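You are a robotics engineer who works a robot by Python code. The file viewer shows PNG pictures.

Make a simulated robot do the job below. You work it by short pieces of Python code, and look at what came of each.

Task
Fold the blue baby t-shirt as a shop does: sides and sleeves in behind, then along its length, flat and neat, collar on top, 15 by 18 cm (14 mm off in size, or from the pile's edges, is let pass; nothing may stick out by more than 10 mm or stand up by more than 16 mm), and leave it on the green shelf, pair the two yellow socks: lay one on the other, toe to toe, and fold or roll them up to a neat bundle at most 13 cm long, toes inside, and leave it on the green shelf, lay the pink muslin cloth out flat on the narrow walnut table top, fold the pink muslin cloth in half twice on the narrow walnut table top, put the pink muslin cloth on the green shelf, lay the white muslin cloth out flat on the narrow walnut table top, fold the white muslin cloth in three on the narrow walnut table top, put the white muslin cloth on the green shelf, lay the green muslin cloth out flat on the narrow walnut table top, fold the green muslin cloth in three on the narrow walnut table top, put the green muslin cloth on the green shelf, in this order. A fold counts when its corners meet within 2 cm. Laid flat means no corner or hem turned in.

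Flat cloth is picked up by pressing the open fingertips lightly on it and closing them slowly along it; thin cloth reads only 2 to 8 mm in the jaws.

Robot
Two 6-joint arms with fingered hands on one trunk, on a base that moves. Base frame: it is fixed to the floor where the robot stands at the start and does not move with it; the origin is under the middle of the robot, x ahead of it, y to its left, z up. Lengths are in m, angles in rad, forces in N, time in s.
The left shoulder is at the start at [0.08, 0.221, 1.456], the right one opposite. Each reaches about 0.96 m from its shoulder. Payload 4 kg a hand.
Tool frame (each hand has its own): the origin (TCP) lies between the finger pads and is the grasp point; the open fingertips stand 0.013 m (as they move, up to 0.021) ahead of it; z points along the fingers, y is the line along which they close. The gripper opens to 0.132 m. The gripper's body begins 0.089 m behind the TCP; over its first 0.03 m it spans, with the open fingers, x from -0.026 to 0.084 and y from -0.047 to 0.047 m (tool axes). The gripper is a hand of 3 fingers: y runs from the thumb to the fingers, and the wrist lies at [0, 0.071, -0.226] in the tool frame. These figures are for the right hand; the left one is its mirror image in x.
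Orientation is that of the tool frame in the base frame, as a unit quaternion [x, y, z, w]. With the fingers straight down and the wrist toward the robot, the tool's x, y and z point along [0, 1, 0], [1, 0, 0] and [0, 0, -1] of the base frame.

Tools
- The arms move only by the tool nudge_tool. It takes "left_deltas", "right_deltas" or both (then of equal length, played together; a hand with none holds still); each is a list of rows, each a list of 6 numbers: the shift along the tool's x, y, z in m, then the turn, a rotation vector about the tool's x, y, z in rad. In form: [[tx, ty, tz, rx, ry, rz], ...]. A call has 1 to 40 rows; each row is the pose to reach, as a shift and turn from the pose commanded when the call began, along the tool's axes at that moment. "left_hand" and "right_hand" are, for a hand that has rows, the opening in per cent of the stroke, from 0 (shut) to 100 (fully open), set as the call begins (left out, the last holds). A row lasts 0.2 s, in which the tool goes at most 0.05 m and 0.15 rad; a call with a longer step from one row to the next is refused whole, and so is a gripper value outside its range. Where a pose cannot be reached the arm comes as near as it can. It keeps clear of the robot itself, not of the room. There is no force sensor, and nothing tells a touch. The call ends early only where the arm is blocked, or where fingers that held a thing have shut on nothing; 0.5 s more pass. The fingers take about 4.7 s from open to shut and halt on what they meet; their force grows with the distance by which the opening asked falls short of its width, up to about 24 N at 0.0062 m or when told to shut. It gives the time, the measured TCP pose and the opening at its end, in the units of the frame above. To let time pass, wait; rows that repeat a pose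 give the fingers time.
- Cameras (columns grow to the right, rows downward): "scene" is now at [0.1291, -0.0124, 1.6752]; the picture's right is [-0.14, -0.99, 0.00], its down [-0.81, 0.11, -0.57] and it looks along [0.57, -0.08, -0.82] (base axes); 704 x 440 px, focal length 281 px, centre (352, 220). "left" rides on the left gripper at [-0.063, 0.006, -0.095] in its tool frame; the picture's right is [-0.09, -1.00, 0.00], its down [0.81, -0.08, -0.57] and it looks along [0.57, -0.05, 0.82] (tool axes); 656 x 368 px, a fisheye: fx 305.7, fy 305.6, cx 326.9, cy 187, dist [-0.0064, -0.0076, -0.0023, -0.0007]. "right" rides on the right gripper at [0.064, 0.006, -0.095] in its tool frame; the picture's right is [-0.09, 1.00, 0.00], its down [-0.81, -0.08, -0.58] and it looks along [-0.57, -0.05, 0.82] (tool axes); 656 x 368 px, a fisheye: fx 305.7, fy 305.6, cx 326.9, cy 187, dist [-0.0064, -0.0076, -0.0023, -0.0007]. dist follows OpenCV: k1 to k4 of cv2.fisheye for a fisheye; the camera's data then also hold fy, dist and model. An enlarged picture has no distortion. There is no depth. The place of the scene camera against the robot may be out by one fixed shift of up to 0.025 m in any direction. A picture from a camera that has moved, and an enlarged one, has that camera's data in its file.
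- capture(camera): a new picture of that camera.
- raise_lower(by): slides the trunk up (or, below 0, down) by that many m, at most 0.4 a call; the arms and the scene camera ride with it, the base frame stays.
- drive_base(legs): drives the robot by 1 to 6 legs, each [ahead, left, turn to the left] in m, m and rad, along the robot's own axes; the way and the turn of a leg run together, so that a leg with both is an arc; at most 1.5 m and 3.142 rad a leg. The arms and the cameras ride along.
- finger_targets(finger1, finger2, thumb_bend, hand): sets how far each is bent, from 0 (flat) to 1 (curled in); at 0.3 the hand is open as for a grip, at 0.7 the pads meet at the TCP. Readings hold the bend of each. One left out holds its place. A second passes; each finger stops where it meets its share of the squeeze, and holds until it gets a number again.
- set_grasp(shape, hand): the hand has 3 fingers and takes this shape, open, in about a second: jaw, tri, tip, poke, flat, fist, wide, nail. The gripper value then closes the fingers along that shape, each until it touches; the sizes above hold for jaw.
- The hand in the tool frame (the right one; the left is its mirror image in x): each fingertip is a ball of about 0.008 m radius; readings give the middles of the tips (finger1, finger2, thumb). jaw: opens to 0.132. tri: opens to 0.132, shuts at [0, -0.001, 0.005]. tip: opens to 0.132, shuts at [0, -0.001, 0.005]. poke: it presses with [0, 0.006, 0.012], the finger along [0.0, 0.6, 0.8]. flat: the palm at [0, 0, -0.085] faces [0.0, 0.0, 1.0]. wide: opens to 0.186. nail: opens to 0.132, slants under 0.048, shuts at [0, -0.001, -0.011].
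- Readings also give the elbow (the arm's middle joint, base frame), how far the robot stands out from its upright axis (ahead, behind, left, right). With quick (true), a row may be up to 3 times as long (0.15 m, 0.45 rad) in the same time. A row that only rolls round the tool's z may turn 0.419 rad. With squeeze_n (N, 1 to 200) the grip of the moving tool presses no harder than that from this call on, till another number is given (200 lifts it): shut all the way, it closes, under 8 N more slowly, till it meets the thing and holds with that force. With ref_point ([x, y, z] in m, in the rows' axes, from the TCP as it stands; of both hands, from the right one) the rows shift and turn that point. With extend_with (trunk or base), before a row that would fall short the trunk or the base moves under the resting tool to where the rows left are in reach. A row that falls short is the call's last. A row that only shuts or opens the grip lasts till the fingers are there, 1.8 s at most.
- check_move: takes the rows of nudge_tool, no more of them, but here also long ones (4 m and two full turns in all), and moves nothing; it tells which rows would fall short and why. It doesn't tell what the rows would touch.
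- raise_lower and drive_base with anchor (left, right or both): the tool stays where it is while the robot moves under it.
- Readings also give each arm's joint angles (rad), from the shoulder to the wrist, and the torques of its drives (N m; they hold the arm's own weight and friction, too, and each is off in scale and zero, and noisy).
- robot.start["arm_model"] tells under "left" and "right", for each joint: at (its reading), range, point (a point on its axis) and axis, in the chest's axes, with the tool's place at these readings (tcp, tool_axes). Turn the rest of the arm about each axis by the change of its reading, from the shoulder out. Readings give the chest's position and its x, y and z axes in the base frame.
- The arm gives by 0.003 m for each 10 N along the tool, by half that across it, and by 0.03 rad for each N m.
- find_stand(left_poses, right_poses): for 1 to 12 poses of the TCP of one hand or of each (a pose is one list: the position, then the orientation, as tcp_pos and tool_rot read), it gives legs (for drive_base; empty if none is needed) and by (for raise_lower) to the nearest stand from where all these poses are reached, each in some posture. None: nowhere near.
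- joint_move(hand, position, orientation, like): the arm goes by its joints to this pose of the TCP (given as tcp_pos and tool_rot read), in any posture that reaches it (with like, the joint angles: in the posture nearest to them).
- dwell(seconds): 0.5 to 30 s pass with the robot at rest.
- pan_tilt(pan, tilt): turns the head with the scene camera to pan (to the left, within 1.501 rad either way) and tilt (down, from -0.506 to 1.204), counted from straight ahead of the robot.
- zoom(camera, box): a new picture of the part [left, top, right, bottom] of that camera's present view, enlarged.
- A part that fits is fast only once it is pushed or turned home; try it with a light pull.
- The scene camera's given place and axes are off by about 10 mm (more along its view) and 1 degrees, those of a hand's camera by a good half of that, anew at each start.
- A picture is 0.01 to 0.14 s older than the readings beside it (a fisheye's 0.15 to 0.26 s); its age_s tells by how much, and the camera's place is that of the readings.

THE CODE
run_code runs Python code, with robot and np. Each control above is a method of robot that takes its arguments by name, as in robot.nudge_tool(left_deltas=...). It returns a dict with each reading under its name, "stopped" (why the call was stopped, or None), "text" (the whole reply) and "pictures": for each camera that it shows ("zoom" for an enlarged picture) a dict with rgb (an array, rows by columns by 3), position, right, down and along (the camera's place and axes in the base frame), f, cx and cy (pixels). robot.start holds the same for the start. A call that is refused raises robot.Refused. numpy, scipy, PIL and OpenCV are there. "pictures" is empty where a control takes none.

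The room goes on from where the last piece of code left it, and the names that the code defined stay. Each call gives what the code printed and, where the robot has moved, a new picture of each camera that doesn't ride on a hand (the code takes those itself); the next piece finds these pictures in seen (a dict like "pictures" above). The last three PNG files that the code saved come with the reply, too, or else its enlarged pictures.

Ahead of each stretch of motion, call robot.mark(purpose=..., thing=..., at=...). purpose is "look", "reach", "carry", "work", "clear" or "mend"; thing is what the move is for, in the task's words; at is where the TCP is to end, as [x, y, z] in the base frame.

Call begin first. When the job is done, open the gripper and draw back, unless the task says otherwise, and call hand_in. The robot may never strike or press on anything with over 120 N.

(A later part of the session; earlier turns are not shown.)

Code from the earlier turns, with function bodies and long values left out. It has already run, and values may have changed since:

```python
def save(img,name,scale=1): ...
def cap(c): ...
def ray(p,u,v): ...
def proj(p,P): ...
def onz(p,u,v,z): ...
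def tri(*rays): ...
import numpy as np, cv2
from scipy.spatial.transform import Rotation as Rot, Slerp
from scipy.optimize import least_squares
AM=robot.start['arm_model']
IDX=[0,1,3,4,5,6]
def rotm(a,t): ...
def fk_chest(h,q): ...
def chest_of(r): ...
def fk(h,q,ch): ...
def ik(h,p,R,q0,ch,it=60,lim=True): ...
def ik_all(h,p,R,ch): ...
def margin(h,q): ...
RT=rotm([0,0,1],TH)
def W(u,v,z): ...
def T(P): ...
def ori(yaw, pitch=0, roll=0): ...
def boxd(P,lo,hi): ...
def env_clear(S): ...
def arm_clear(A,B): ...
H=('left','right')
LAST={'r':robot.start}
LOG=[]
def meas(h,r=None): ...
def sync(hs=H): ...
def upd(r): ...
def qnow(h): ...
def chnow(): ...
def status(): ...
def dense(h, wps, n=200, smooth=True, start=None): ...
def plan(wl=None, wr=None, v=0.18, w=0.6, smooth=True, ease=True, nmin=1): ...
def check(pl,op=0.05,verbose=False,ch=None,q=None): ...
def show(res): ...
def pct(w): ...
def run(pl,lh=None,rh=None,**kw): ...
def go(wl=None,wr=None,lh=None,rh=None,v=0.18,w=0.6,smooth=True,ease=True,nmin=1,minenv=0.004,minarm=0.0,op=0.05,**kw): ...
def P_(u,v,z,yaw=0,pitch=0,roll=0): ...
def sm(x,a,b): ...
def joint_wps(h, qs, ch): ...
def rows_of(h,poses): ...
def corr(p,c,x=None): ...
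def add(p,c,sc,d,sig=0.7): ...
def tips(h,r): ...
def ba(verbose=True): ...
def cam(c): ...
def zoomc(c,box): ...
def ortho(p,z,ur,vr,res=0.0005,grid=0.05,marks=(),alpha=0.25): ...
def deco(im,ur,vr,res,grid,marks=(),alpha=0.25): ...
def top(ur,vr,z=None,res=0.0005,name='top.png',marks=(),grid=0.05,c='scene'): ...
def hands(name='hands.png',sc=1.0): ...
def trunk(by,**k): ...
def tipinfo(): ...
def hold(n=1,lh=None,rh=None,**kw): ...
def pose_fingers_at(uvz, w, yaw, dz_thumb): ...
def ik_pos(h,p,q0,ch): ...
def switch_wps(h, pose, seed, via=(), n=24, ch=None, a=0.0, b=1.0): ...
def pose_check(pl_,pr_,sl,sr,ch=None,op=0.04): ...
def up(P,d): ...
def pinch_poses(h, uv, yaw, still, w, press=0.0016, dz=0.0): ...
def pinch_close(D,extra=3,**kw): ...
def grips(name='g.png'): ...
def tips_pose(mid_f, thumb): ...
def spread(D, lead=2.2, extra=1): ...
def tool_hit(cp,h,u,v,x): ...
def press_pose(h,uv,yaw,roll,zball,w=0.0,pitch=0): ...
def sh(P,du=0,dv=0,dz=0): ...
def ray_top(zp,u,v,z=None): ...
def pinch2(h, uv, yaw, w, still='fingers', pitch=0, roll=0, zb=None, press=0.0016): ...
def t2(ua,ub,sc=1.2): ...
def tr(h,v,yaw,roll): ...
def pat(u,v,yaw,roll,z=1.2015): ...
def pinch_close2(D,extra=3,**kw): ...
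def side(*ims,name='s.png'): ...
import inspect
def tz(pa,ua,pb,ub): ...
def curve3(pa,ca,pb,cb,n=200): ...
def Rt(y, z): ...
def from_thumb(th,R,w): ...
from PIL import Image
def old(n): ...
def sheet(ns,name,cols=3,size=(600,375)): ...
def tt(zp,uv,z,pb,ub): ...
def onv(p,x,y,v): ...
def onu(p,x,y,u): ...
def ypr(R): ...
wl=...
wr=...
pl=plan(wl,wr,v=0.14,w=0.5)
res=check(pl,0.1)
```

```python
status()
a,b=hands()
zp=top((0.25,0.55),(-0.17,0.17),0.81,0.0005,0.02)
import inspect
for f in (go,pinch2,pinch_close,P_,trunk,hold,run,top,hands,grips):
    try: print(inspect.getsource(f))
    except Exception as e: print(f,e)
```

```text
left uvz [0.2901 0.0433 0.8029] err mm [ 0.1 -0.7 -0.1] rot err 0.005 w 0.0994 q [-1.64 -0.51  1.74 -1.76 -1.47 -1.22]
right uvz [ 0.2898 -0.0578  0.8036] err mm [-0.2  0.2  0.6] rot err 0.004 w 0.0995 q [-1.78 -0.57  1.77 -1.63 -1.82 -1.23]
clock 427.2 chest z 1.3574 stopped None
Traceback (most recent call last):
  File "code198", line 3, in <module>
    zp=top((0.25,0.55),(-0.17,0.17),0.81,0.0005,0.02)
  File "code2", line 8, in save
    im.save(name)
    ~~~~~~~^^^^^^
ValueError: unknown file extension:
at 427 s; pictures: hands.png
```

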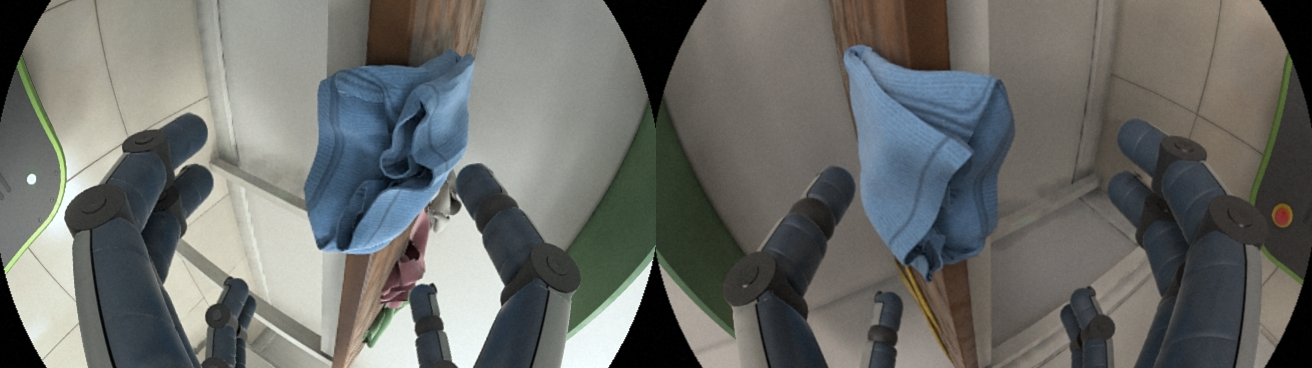

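```python
import glob,os
for f in sorted(glob.glob('/workdir/runs/start0/lib*.py'),key=lambda s:int(''.join(c for c in os.path.basename(s) if c.isdigit()))):
    print('#####',f); print(open(f).read())
```

```text
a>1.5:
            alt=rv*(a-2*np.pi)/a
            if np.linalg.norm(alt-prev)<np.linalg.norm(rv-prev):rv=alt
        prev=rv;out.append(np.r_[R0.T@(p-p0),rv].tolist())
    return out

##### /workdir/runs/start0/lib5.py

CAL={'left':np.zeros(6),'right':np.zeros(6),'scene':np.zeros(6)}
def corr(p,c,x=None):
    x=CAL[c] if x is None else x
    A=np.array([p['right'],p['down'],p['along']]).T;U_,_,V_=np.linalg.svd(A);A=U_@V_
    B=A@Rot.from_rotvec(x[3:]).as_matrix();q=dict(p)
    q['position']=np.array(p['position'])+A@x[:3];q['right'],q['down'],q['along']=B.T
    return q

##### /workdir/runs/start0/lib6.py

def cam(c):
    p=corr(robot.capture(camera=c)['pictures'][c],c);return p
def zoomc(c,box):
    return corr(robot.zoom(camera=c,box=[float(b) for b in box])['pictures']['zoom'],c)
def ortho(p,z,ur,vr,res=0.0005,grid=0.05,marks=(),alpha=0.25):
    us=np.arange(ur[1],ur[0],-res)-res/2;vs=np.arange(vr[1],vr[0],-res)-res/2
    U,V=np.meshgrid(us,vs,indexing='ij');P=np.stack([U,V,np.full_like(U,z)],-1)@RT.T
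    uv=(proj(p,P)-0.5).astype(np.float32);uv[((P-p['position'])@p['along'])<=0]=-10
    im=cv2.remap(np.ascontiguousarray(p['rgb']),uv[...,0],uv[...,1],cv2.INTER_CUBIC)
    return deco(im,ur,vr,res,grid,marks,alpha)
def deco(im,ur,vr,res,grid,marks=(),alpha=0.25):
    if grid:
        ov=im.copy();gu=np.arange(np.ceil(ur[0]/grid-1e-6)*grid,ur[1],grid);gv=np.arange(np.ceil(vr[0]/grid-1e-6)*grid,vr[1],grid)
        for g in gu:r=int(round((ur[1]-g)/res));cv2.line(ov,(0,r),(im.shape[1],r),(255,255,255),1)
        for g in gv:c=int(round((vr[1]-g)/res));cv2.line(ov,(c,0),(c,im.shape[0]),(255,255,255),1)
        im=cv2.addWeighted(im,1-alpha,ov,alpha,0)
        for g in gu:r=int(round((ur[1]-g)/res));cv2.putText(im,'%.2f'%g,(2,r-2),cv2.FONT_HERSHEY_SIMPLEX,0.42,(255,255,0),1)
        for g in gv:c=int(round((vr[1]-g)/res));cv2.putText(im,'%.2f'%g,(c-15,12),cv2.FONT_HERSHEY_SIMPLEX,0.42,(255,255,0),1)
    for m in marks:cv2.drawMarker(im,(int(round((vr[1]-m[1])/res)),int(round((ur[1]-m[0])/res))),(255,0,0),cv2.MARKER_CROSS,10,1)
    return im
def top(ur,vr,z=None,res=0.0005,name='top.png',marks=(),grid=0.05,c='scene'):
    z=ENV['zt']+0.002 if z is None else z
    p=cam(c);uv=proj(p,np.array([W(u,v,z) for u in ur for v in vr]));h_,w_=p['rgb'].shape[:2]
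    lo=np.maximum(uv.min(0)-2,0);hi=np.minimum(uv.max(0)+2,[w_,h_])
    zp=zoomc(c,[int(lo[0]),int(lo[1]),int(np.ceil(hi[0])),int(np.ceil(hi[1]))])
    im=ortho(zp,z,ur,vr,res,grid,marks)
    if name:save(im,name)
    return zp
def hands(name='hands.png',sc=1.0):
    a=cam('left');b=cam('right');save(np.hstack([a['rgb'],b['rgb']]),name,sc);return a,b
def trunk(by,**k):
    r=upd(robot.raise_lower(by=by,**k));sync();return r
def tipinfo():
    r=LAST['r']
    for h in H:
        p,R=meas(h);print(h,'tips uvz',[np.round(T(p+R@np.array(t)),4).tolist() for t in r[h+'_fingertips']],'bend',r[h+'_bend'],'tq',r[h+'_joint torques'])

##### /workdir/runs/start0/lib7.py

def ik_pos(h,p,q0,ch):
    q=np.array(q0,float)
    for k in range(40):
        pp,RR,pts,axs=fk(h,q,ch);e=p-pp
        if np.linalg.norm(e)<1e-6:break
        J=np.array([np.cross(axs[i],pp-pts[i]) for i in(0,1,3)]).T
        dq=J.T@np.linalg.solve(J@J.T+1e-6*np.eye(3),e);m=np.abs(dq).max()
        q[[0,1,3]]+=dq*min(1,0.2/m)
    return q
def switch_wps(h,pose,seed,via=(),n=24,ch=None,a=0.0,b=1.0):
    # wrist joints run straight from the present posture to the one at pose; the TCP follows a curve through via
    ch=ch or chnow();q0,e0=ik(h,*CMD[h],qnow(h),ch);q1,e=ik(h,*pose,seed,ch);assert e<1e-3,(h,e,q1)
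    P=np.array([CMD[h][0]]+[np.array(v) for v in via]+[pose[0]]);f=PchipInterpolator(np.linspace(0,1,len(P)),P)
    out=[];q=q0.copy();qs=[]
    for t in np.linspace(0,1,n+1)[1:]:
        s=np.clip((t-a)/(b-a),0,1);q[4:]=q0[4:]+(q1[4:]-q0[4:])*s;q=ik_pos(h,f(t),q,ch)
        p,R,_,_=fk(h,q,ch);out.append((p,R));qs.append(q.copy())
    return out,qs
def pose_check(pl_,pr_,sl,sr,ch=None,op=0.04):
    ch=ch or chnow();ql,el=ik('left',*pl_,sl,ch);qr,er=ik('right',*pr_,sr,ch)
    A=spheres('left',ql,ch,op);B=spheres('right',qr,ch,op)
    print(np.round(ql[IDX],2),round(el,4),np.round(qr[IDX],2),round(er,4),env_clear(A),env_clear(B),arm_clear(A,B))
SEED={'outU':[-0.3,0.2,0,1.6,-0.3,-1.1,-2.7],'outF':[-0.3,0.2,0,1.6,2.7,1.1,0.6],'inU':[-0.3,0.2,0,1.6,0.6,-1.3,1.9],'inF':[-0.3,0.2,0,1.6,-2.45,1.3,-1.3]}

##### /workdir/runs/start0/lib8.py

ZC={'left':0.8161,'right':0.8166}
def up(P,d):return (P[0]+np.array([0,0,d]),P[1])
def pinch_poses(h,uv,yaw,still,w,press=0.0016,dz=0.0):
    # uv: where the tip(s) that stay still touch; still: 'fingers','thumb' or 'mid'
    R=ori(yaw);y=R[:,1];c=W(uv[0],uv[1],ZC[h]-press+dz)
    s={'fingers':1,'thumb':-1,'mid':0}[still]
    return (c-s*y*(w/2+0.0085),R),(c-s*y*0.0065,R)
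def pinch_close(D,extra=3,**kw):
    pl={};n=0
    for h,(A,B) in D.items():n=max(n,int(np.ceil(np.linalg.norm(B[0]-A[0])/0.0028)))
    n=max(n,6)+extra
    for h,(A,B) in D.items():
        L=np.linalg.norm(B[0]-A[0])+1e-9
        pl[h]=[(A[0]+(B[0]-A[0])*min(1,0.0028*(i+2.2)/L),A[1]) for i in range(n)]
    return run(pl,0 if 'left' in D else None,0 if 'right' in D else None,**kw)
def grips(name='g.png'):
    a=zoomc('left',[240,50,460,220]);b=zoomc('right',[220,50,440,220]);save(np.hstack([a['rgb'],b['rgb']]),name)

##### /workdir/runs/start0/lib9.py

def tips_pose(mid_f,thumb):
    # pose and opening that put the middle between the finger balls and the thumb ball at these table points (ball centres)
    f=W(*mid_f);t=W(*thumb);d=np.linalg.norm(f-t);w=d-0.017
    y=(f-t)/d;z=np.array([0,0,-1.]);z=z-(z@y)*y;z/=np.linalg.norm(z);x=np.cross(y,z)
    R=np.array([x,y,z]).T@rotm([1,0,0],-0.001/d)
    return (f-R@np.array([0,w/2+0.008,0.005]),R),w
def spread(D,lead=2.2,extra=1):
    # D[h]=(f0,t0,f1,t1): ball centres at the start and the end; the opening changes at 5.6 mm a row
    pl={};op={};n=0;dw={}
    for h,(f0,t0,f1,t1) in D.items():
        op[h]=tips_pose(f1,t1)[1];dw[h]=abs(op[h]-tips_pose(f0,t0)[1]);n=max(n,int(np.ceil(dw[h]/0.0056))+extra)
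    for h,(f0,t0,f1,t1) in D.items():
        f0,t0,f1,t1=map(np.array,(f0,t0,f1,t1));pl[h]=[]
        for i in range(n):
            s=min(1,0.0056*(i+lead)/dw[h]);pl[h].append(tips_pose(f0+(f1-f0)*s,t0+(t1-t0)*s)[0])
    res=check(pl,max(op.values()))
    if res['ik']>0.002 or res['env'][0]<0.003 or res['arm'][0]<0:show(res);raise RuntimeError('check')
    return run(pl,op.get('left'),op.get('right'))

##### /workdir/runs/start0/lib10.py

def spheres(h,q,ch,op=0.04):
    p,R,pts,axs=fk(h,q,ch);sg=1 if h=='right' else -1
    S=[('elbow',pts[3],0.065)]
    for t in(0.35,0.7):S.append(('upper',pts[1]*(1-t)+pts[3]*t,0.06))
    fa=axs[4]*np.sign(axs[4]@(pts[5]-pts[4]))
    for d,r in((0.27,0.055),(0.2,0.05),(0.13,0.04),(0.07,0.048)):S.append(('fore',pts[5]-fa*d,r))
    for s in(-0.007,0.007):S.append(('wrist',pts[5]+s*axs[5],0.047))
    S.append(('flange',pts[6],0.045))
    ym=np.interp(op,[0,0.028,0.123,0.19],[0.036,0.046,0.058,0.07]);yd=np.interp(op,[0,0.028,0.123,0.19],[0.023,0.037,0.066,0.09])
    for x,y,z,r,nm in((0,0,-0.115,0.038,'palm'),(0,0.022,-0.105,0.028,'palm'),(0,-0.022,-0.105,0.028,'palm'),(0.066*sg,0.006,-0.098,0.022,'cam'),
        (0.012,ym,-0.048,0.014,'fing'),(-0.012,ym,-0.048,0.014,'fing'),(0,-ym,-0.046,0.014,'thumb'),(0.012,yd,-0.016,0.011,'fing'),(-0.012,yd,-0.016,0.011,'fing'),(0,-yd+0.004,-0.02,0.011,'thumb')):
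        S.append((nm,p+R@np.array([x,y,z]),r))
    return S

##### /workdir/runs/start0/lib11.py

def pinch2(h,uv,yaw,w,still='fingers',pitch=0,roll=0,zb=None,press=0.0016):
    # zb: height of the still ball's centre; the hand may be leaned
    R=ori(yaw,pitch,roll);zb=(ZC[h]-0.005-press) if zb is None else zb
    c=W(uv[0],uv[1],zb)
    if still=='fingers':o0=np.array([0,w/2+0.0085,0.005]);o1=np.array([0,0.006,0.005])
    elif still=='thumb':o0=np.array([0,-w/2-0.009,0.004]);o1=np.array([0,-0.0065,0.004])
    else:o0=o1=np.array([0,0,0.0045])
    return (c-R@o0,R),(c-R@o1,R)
at 427 s; pictures: none, as the robot has not moved
```

```python
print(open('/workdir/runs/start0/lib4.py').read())
zp=top((0.25,0.55),(-0.17,0.17),0.81,0.0005,grid=0.02)
a,b=hands(sc=1.2)
```

```text
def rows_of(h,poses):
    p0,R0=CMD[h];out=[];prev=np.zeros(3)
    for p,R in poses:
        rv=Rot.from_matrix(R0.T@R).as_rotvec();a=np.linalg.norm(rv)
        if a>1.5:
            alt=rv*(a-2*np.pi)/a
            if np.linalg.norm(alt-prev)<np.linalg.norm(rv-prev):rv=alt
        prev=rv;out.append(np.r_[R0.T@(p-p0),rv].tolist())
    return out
at 427 s; pictures: top.png, hands.png
```

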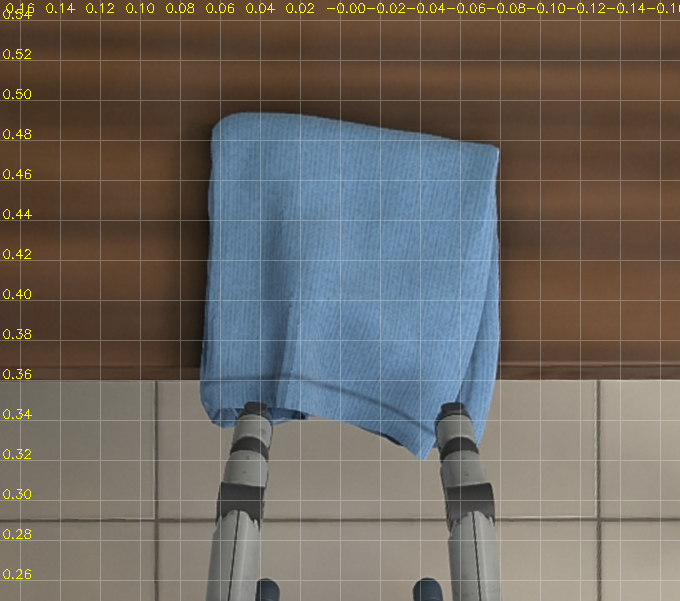

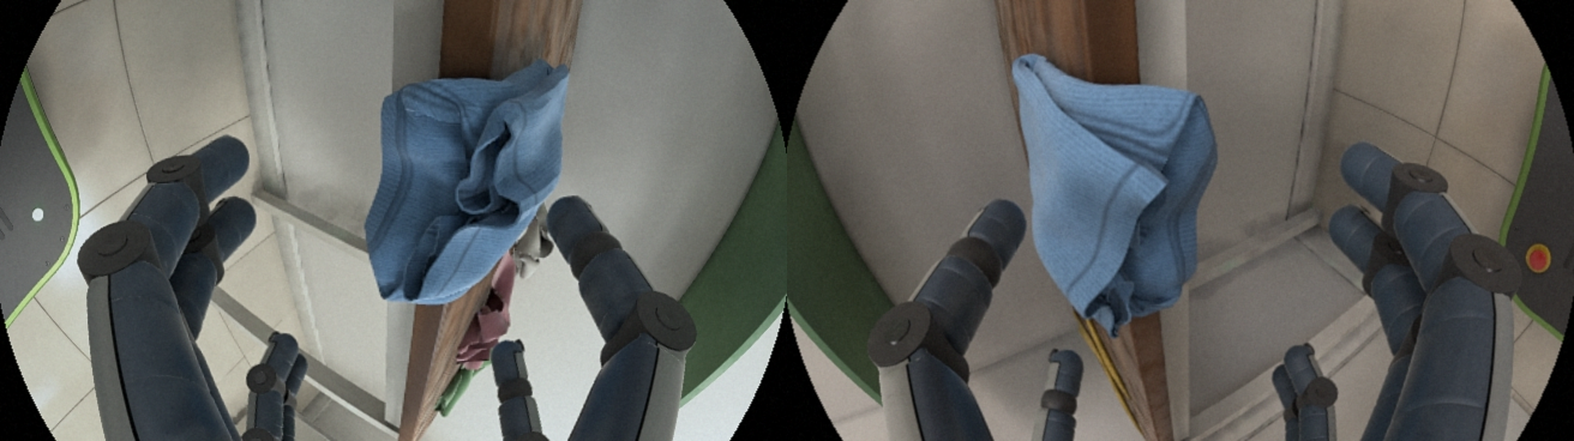

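```python
za=zoomc('left',[280,40,500,260]);zb_=zoomc('right',[170,30,390,290])
print(za['rgb'].shape,zb_['rgb'].shape)
save(side(za['rgb'],zb_['rgb']),'z.png')
print('hem R',tz(a,(345.8,250),b,(317.5,151.7)))
print('sh R',tz(a,(321,247.5),b,(342.5,79)))
print('sh L',tz(a,(321,81),b,(331,248)))
tipinfo()
```

```text
(656, 656, 3) (656, 656, 3)
Traceback (most recent call last):
  File "code202", line 3, in <module>
    save(side(za['rgb'],zb_['rgb']),'z.png')
    ~~~~^^^^^^^^^^^^^^^^^^^^^^^^^^^^^^^^^^^^
  File "code2", line 6, in save
    im=Image.fromarray(np.asarray(img).astype(np.uint8))
                       ~~~~~~~~~~~~~~~~~~~~~~^^^^^^^^^^
TypeError: int() argument must be a string, a bytes-like object or a real number, not 'NoneType'
at 427 s; pictures: s.png
```

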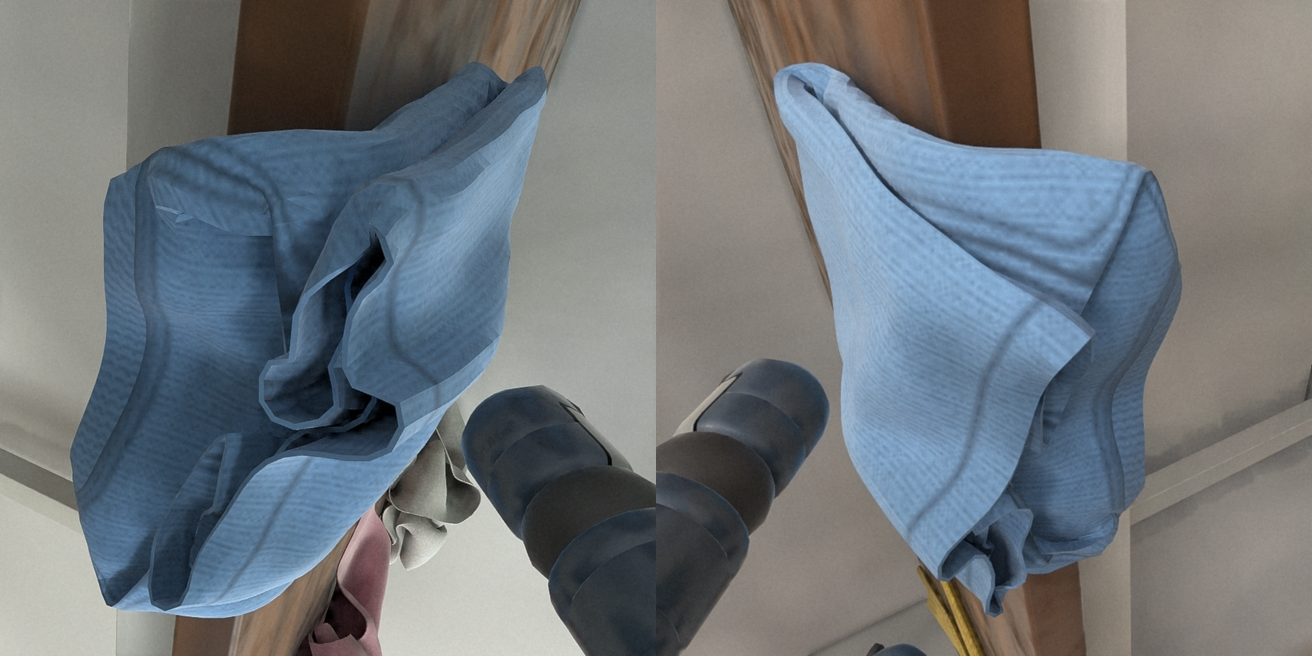

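```python
print('hem R',tz(za,(160,607),zb_,(436,335)))
print('sh R',tz(za,(112,605),zb_,(494,172)))
print('collar R',tz(za,(75,475),zb_,(525,275)))
print('sh L',tz(za,(150,160),zb_,(458,535)))
print('collar L',tz(za,(107,180),zb_,(487,485)))
print('hem pleat',tz(za,(395,455),zb_,(290,575)))
print('hem L top',tz(za,(375,180),zb_,(335,612)))
tipinfo()
```

```text
hem R (array([ 0.3165, -0.0819,  0.7887]), [0.0009019721205767213, 0.0009019721205765476])
sh R (array([ 0.3252, -0.1109,  0.7658]), [0.0011915050130146083, 0.0011915050130143975])
collar R (array([ 0.3405, -0.0762,  0.7458]), [0.00029168793677799383, 0.00029168793677812957])
sh L (array([0.3517, 0.0215, 0.7689]), [0.0011042351246245365, 0.0011042351246244415])
collar L (array([0.3581, 0.0108, 0.7523]), [0.0001370135471848349, 0.00013701354718478277])
hem pleat (array([ 0.3335, -0.0163,  0.8322]), [0.0005920971906638973, 0.0005920971906639876])
hem L top (array([0.3512, 0.0277, 0.8169]), [0.0029288447546447012, 0.0029288447546445768])
left tips uvz [[0.2655, 0.0582, 0.7518], [0.2627, 0.0354, 0.7507], [0.3244, 0.0394, 0.8509]] bend [0.4, 0.4, 0.4] tq [0.56, -0.84, -0.23, 7.58, -0.98, -0.39, -0.07]
right tips uvz [[0.265, -0.0734, 0.7524], [0.2631, -0.0489, 0.7512], [0.3241, -0.053, 0.8515]] bend [0.39, 0.4, 0.4] tq [-1.28, -1.64, 0.43, 7.42, -0.96, -0.37, -0.16]
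at 427 s; pictures: none, as the robot has not moved
```

```python
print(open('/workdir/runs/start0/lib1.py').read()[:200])
print('cam L',T(a['position']),'cam R',T(b['position']))
for uu in (0.367,0.38,0.39,0.40,0.42):
    print(uu,'table low edge',onu(za,232,100,uu),'apron low',onu(za,128,100,uu), onu(zb_,472,100,uu))
print('leg foot',onz(a,258/1.2,192/1.2,0.0),onz(a,255/1.2,200/1.2,0.0),onz(b,(1315-787)/1.2,212/1.2,0.0))
print(np.array(AM['right']['range']))
for (uu,zz,pt) in ((0.33,0.797,70),(0.381,0.797,74),(0.381,0.797,80),(0.351,0.803,74),(0.351,0.803,80)):
    pose_check(P_(uu,0.043,zz,-4,pt,-5),P_(uu,-0.049,zz,4,pt,5),qnow('left'),qnow('right'),op=0.1)
```

```text
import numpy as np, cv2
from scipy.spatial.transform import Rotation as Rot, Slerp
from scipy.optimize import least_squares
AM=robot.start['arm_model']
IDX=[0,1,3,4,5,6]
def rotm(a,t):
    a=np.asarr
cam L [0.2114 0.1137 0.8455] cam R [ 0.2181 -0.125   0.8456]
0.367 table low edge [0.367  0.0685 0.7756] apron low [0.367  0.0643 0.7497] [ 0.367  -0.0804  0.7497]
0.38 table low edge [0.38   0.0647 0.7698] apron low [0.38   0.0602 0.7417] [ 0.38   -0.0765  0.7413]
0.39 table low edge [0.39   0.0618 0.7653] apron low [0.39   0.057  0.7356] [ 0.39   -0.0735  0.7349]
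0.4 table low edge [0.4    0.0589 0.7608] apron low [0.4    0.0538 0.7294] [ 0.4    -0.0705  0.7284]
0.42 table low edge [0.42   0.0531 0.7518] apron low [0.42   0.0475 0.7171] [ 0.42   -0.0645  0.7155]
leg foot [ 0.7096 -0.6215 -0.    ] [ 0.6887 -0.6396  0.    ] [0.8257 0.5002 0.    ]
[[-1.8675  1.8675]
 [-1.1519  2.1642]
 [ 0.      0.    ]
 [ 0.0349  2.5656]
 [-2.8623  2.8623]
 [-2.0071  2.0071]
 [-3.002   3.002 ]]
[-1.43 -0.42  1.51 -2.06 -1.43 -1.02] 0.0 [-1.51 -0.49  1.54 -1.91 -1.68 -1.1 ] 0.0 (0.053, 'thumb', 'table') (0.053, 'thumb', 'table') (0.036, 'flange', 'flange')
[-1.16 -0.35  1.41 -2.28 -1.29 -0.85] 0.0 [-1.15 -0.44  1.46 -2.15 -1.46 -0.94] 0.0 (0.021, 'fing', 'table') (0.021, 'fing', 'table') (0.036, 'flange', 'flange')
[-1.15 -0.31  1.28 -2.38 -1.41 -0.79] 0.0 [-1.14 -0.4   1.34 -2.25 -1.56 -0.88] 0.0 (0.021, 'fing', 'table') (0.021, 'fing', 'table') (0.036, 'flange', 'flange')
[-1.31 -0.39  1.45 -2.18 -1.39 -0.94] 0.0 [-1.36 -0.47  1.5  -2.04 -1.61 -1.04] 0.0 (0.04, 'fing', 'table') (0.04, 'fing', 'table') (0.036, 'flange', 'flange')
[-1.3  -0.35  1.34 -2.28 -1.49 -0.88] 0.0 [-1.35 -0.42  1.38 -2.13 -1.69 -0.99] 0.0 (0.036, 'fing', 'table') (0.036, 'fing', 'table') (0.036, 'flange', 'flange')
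at 427 s; pictures: none, as the robot has not moved
```

```python
robot.mark(purpose='reach',thing='blue baby t-shirt',at=W(0.351,0.0,0.803).tolist())
a0,b0,za0,zb0=a,b,za,zb_
go([P_(0.312,0.043,0.797,-4,68,-5),P_(0.345,0.043,0.797,-4,74,-5)],[P_(0.312,-0.052,0.797,4,68,5),P_(0.345,-0.049,0.797,4,74,5)],0.11,0.11,v=0.08,op=0.11)
status();tipinfo()
a,b=hands(sc=1.2)
```

```text
left uvz [0.3448 0.0424 0.796 ] err mm [-0.2 -0.6 -1. ] rot err 0.003 w 0.1091 q [-1.36 -0.39  1.43 -2.16 -1.44 -0.95]
right uvz [ 0.3447 -0.0489  0.7966] err mm [-0.3  0.1 -0.4] rot err 0.004 w 0.1091 q [-1.42 -0.46  1.47 -2.01 -1.66 -1.05]
clock 428.9 chest z 1.3574 stopped None
left tips uvz [[0.3336, 0.0597, 0.7349], [0.3319, 0.0349, 0.7333], [0.3666, 0.0366, 0.8576]] bend [0.37, 0.37, 0.37] tq [0.91, 1.01, -0.29, 6.91, -0.91, -0.67, -0.08]
right tips uvz [[0.3337, -0.0651, 0.7354], [0.3314, -0.0411, 0.7354], [0.3662, -0.0438, 0.8566]] bend [0.37, 0.37, 0.37] tq [-0.87, -0.46, -0.15, 6.68, -1.07, -0.52, -0.21]
at 429 s; pictures: scene, hands.png
```

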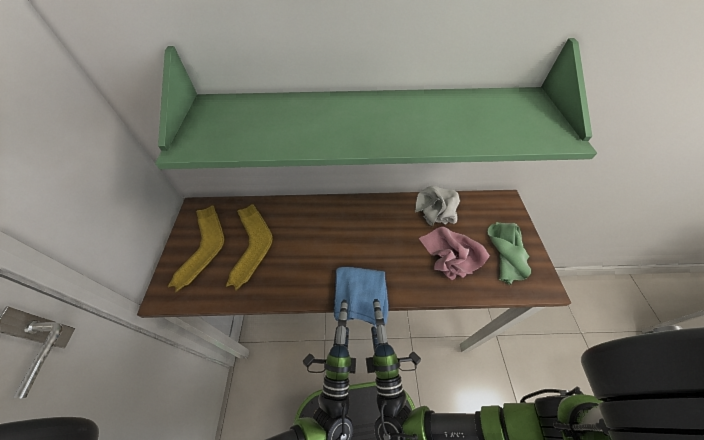

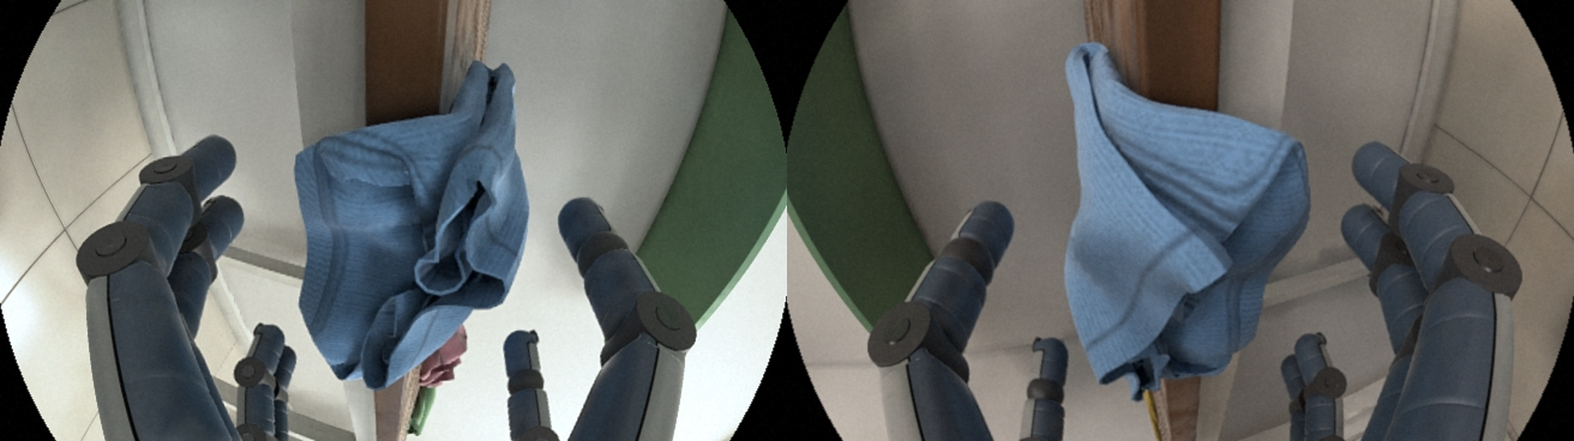

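```python
print('cam L',T(a['position']))
for uu in (0.367,0.38,0.39,0.40,0.42,0.45):
    print(uu,'new',onu(a,295/1.2,80/1.2,uu),'old',onu(za0,128,100,uu),' table low new',onu(a,365/1.2,80/1.2,uu))
```

```text
cam L [0.2573 0.1124 0.8154]
0.367 new [0.367  0.0745 0.7488] old [0.367  0.0643 0.7497]  table low new [0.367  0.076  0.7752]
0.38 new [0.38   0.07   0.7409] old [0.38   0.0602 0.7417]  table low new [0.38   0.0717 0.7704]
0.39 new [0.39   0.0665 0.7348] old [0.39   0.057  0.7356]  table low new [0.39   0.0683 0.7667]
0.4 new [0.4    0.063  0.7287] old [0.4    0.0538 0.7294]  table low new [0.4   0.065 0.763]
0.42 new [0.42   0.0561 0.7166] old [0.42   0.0475 0.7171]  table low new [0.42   0.0584 0.7557]
0.45 new [0.45   0.0457 0.6984] old [0.45   0.0379 0.6987]  table low new [0.45   0.0484 0.7447]
at 429 s; pictures: none, as the robot has not moved
```

```python
go([P_(0.375,0.043,0.797,-4,74,-5)],[P_(0.375,-0.049,0.797,4,74,5)],v=0.06,op=0.11)
ws=[0.0,0.02,0.05,0.08,0.11];us=[0.351,0.353,0.358,0.368,0.375];zs=[0.803,0.803,0.802,0.800,0.797];ps=[78,78,78,76,74]
pl={'left':[],'right':[]}
for i in range(22):
    w_=max(0,0.11-0.0056*(i+2.0))
    u_,z_,p_=[np.interp(w_,ws,x) for x in (us,zs,ps)]
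    pl['left'].append(P_(u_,0.043,z_,-4,p_,-5));pl['right'].append(P_(u_,-0.049,z_,4,p_,5))
show(check(pl,0.04))
run(pl,0,0);status();tipinfo()
a,b=hands(sc=1.2);grips()
zp=top((0.25,0.55),(-0.17,0.17),0.81,0.0005,grid=0.02)
```

```text
{'ik': 0, 'mar': (0.35, 'right', 16, [-1.35, -0.44, 1.42, -2.1, -1.65, -1.0]), 'env': (0.01, 'fing', 'table', 'left', 0), 'arm': (0.036, 'flange', 'flange', 0), 'jump': 0.01, 'N': 22} {'left': [-1.3, -0.36, 1.38, -2.25, -1.46, -0.9], 'right': [-1.35, -0.44, 1.42, -2.1, -1.66, -1.0]}
left uvz [0.3512 0.042  0.8029] err mm [ 0.2 -1.  -0.1] rot err 0.001 w 0.0 q [-1.32 -0.36  1.38 -2.24 -1.46 -0.91]
right uvz [ 0.3506 -0.0491  0.8038] err mm [-0.4 -0.1  0.8] rot err 0.004 w 0.0 q [-1.37 -0.44  1.43 -2.09 -1.67 -1.02]
clock 435.4 chest z 1.3575 stopped None
left tips uvz [[0.3574, 0.0547, 0.7983], [0.3544, 0.0304, 0.7977], [0.3586, 0.0403, 0.8169]] bend [0.71, 0.72, 0.68] tq [0.86, 0.27, -0.32, 5.63, -0.32, -0.21, -0.08]
right tips uvz [[0.3557, -0.0618, 0.7998], [0.354, -0.0375, 0.797], [0.3584, -0.0474, 0.8167]] bend [0.72, 0.71, 0.69] tq [-0.92, -0.59, -0.42, 5.51, -0.15, -0.05, -0.1]
at 436 s; pictures: scene, hands.png, g.png, top.png
```

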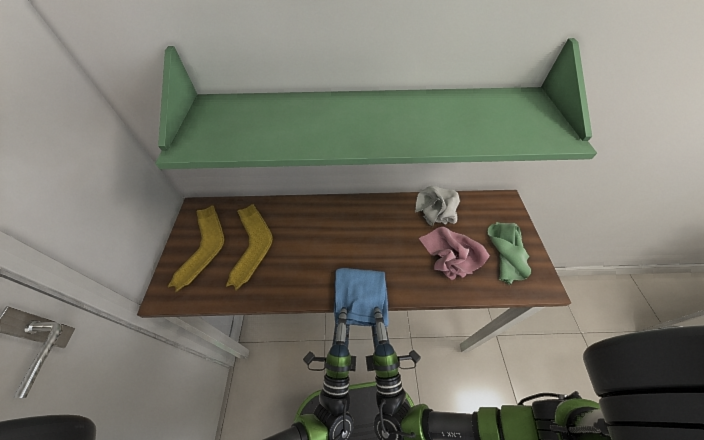

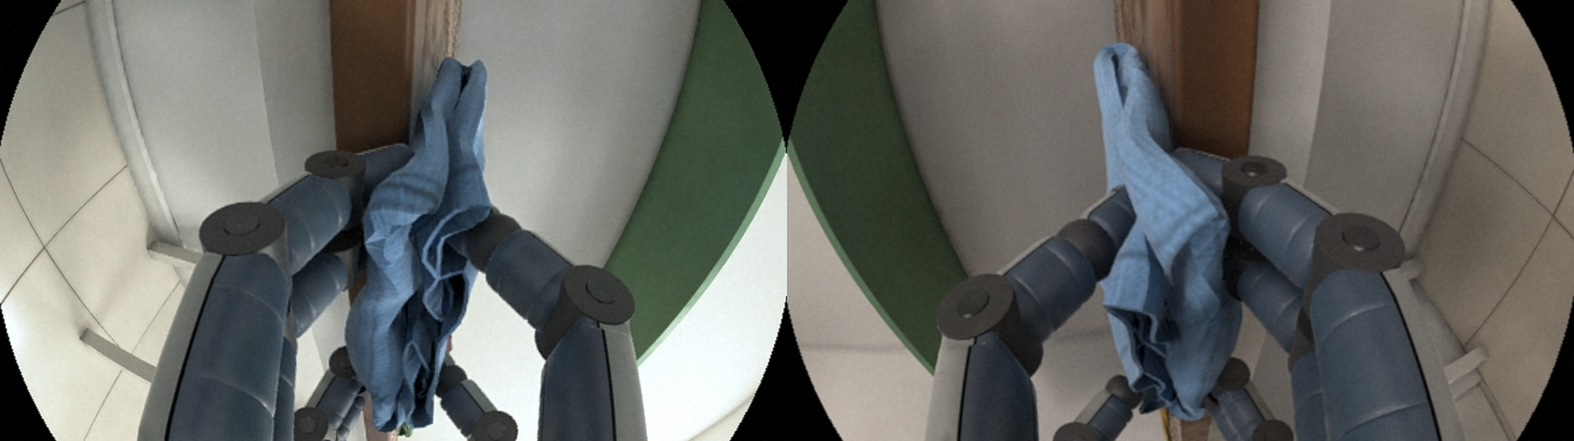

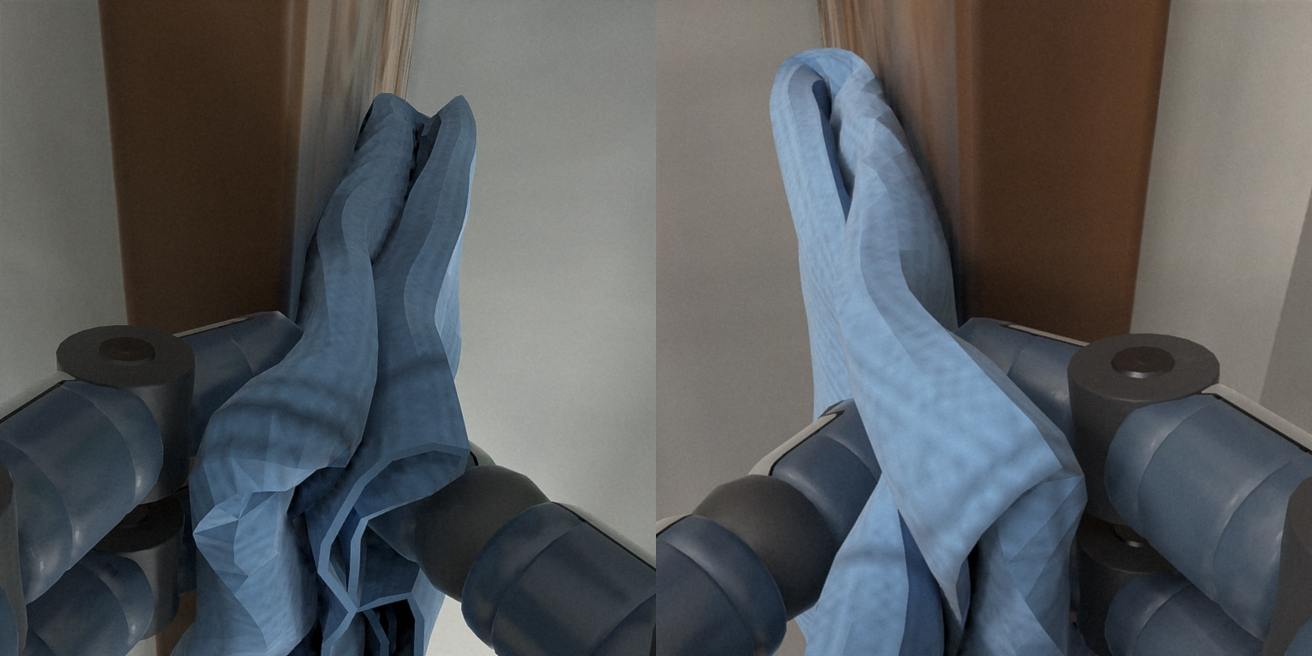

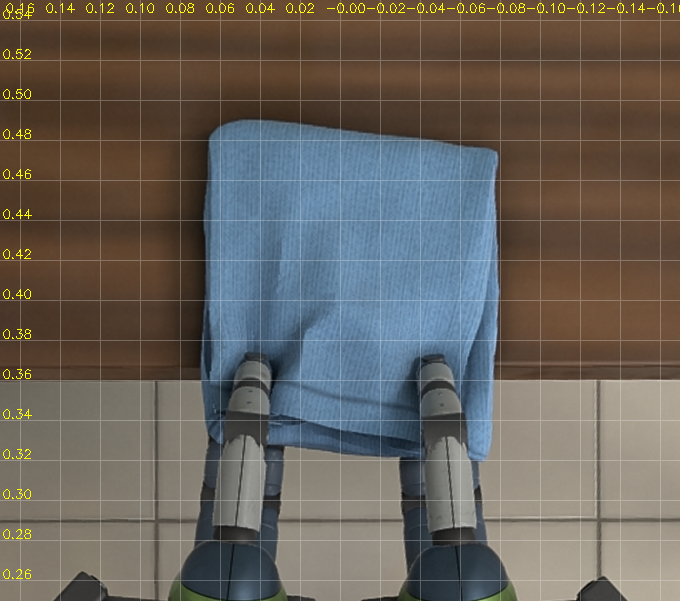

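```python
za=zoomc('left',[250,150,450,368]);zb_=zoomc('right',[230,140,430,368])
side(za['rgb'],zb_['rgb'])
```

```text
at 436 s; pictures: s.png
```

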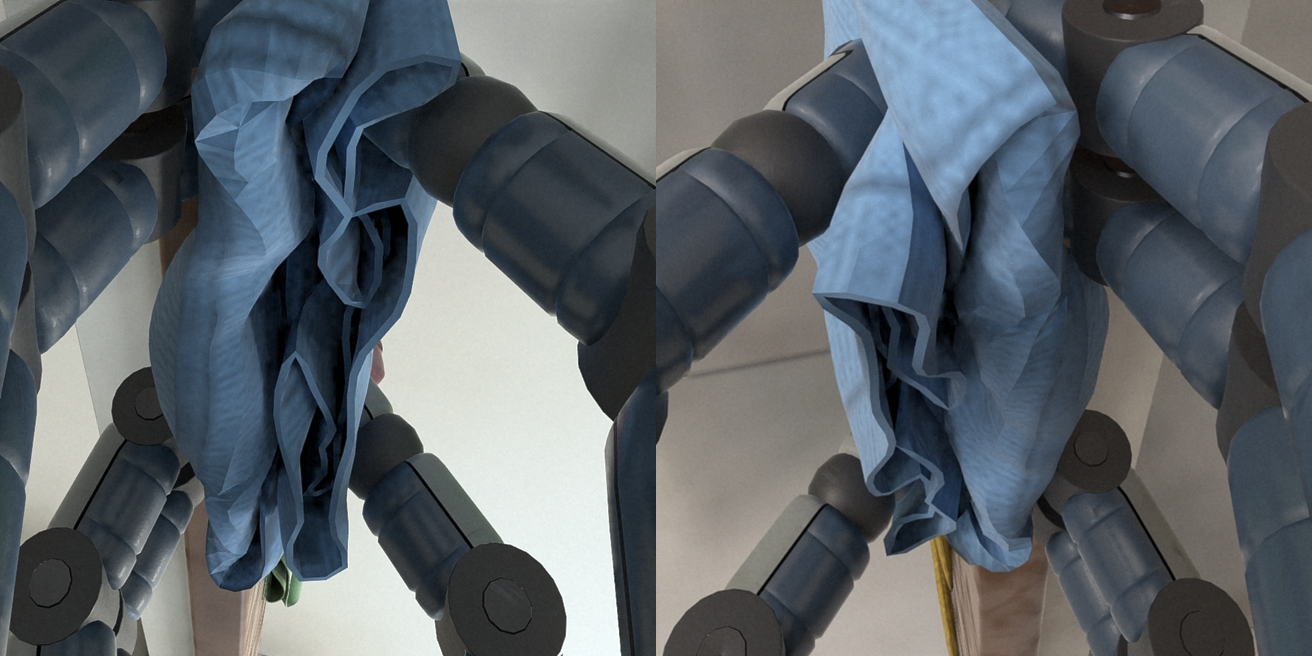

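```python
fs=sorted(glob.glob('/workdir/runs/start0/pics/*.png'))
print(len(fs));print([os.path.basename(f) for f in fs if 100<=int(os.path.basename(f)[:3])<=175])
```

```text
618
['100_right.png', '101_zoom.png', '102_zoom.png', '103_scene.png', '105_left.png', '106_right.png', '107_zoom.png', '108_zoom.png', '109_scene.png', '112_left.png', '113_right.png', '114_zoom.png', '115_zoom.png', '116_scene.png', '118_left.png', '119_right.png', '120_scene.png', '121_zoom.png', '122_scene.png', '124_left.png', '125_right.png', '126_scene.png', '127_zoom.png', '128_scene.png', '129_zoom.png', '130_zoom.png', '133_left.png', '134_right.png', '135_scene.png', '136_zoom.png', '137_scene.png', '140_zoom.png', '141_scene.png', '143_zoom.png', '144_scene.png', '145_zoom.png', '146_scene.png', '147_left.png', '150_left.png', '151_right.png', '152_scene.png', '154_left.png', '155_right.png', '156_scene.png', '157_zoom.png', '158_scene.png', '162_left.png', '163_right.png', '164_scene.png', '165_scene.png', '166_zoom.png', '167_zoom.png', '168_zoom.png', '172_left.png', '173_right.png', '174_zoom.png', '175_zoom.png']
at 436 s; pictures: none, as the robot has not moved
```

```python
ls=[f for f in fs if f.endswith('_left.png') and 250<=int(os.path.basename(f)[:3])<=560]
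print(len(ls))
ims=[]
for f in ls:
    im=cv2.resize(np.array(Image.open(f).convert('RGB')),(246,138));cv2.putText(im,os.path.basename(f)[:3],(5,20),cv2.FONT_HERSHEY_SIMPLEX,0.7,(255,255,0),2);ims.append(im)
while len(ims)%6:ims.append(np.zeros_like(ims[0]))
save(np.vstack([np.hstack(ims[i:i+6]) for i in range(0,len(ims),6)]),'cs.png')
```

```text
41
at 436 s; pictures: cs.png
```

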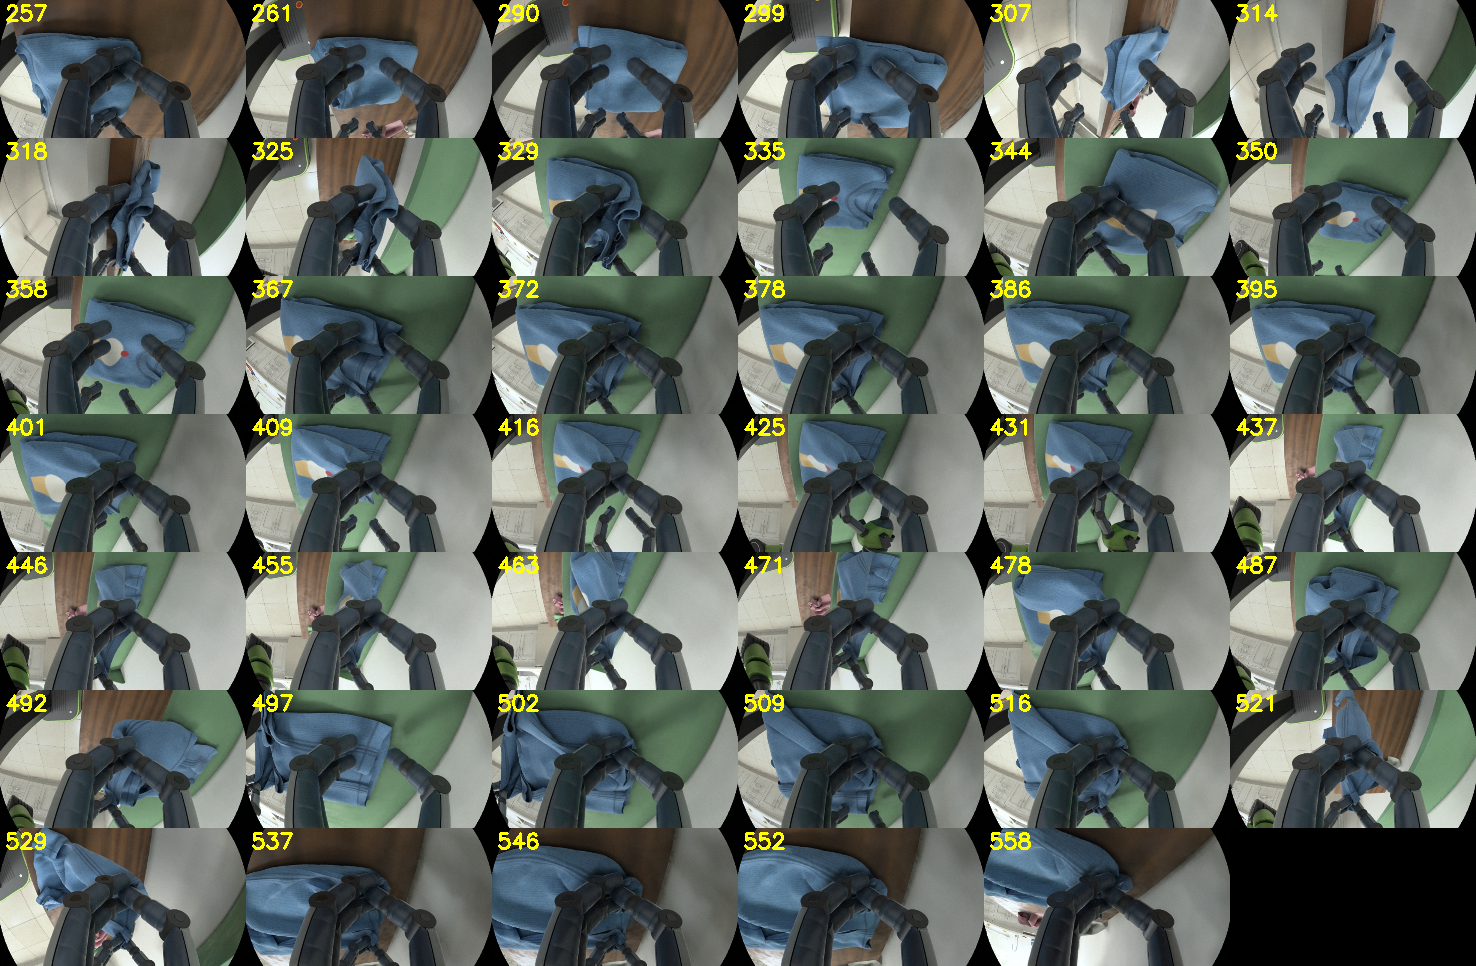

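```python
print([os.path.basename(f) for f in fs if 314<=int(os.path.basename(f)[:3])<=343])
def ld(n,wd=None):
    f=[f for f in fs if int(os.path.basename(f)[:3])==n][0];im=np.array(Image.open(f).convert('RGB'))
    return im
save(np.vstack([np.hstack([ld(318),ld(325)]),np.hstack([ld(329),ld(335)])]),'cs.png')
```

```text
['314_left.png', '315_right.png', '316_scene.png', '318_left.png', '319_right.png', '320_zoom.png', '321_zoom.png', '322_scene.png', '325_left.png', '326_right.png', '327_scene.png', '329_left.png', '330_right.png', '331_scene.png', '332_zoom.png', '333_scene.png', '335_left.png', '336_right.png', '337_scene.png', '338_zoom.png', '339_scene.png', '340_zoom.png', '341_zoom.png', '342_zoom.png']
at 436 s; pictures: cs.png
```

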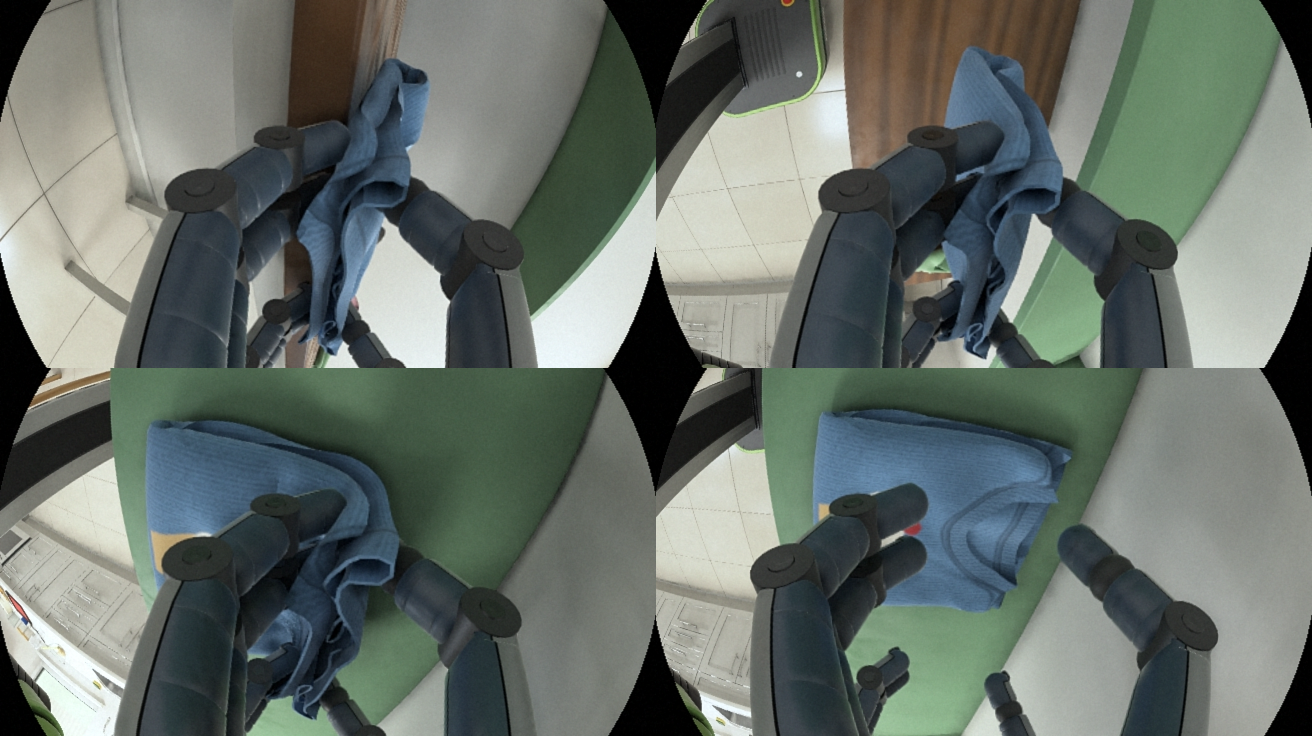

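```python
def ypr(R):
    best=least_squares(lambda x:Rot.from_matrix(ori(*x).T@R).as_rotvec(),[0,20,0]);return np.round(best.x,1)
k=0
for i,L in enumerate(LOG):
    p,R=meas('left',L)
    if T(p)[2]>0.99 and L['clock']>150:k=i;break
for L in LOG[k-3:k+9]:
    print(L['clock'],round(L['chest position'][2],3),[(np.round(T(meas(h,L)[0]),3).tolist(),ypr(meas(h,L)[1]).tolist(),L[h+'_grip_width']) for h in H])
```

```text
191.5 1.356 [([0.296, 0.101, 0.807], [1.0, 52.1, -5.3], 0.0595), ([0.295, -0.004, 0.808], [-0.0, 51.9, 4.9], 0.0602)]
194.3 1.356 [([0.355, 0.098, 0.796], [0.8, 74.1, -4.0], 0.0854), ([0.355, -0.009, 0.796], [0.0, 74.1, 3.8], 0.0842)]
198.2 1.356 [([0.351, 0.096, 0.803], [0.9, 74.3, -3.8], 0.0), ([0.35, -0.008, 0.803], [0.1, 74.3, 3.8], 0.0)]
202.8 1.356 [([0.451, 0.13, 0.999], [3.0, 20.2, -3.0], 0.0), ([0.45, 0.026, 0.999], [-0.1, 20.2, 2.8], 0.0)]
206.1 1.58 [([0.451, 0.131, 1.223], [3.0, 20.2, -3.0], 0.0), ([0.451, 0.026, 1.223], [-0.1, 20.2, 2.8], 0.0)]
211.5 1.58 [([0.708, 0.181, 1.219], [6.9, -11.9, -3.9], 0.0), ([0.708, 0.078, 1.218], [1.3, -12.3, 3.7], 0.0)]
215.5 1.58 [([0.7, 0.19, 1.286], [7.9, 7.9, -4.1], 0.0502), ([0.699, 0.07, 1.285], [1.3, 7.8, 4.0], 0.0502)]
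219.2 1.58 [([0.606, 0.152, 1.203], [4.9, 0.2, -5.8], 0.0), ([0.6, 0.075, 1.203], [2.2, -0.1, 6.3], 0.0)]
223.2 1.58 [([0.596, 0.151, 1.202], [4.9, 0.1, -5.9], 0.0), ([0.59, 0.075, 1.202], [2.2, -0.1, 6.2], 0.0)]
225.7 1.58 [([0.597, 0.189, 1.203], [8.9, 0.1, -6.0], 0.0), ([0.591, 0.112, 1.203], [2.9, -0.2, 6.1], 0.0)]
228.1 1.58 [([0.629, 0.235, 1.276], [11.8, 5.7, -6.2], 0.0298), ([0.63, 0.02, 1.276], [0.3, 5.7, 6.0], 0.0301)]
230.9 1.58 [([0.654, 0.185, 1.205], [7.9, -0.1, -2.1], 0.0301), ([0.65, 0.078, 1.205], [0.9, -0.4, 2.2], 0.0294)]
at 436 s; pictures: none, as the robot has not moved
```

```python
robot.mark(purpose='carry',thing='blue baby t-shirt',at=W(0.708,0.135,1.218).tolist())
WL=[P_(0.353,0.043,0.84,-4,66,-5),P_(0.385,0.052,0.91,-3,45,-5),P_(0.43,0.09,0.97,0,28,-4.5),P_(0.451,0.125,1.0,3,20,-4.5)]
WR=[P_(0.353,-0.049,0.84,4,66,5),P_(0.385,-0.040,0.91,3,45,5),P_(0.43,-0.002,0.97,1,28,4.5),P_(0.451,0.033,1.0,0,20,4.5)]
show(check(plan(WL,WR,v=0.12,w=0.45),0.0))
go(WL,WR,v=0.12,w=0.45,op=0.0);status()
trunk(0.225);status()
a,b=hands(sc=1.2)
```

```text
{'ik': 0, 'mar': (0.13, 'left', 12, [-0.52, -0.19, 2.43, -0.35, -1.19, -2.74]), 'env': (0.024, 'fing', 'table', 'left', 0), 'arm': (0.017, 'wrist', 'wrist', 14), 'jump': 0.24, 'N': 15} {'left': [-0.44, -0.11, 2.44, -0.27, -1.31, -2.81], 'right': [-0.72, -0.02, 2.34, -0.65, -1.45, -2.52]}
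left uvz [0.4516 0.1245 0.9995] err mm [ 0.6 -0.5 -0.5] rot err 0.003 w 0.0 q [-0.46 -0.12  2.45 -0.28 -1.31 -2.8 ]
right uvz [0.4517 0.0332 0.9999] err mm [ 0.7  0.2 -0.1] rot err 0.002 w 0.0 q [-0.73 -0.03  2.35 -0.66 -1.45 -2.52]
clock 439.5 chest z 1.3574 stopped None
left uvz [0.4521 0.1248 1.2237] err mm [0. 0. 0.] rot err 0.0 w 0.0 q [-0.45 -0.12  2.45 -0.28 -1.31 -2.8 ]
right uvz [0.4522 0.0331 1.2238] err mm [0. 0. 0.] rot err 0.0 w 0.0 q [-0.73 -0.03  2.35 -0.66 -1.45 -2.52]
clock 443.0 chest z 1.582 stopped None
at 443 s; pictures: scene, hands.png
```

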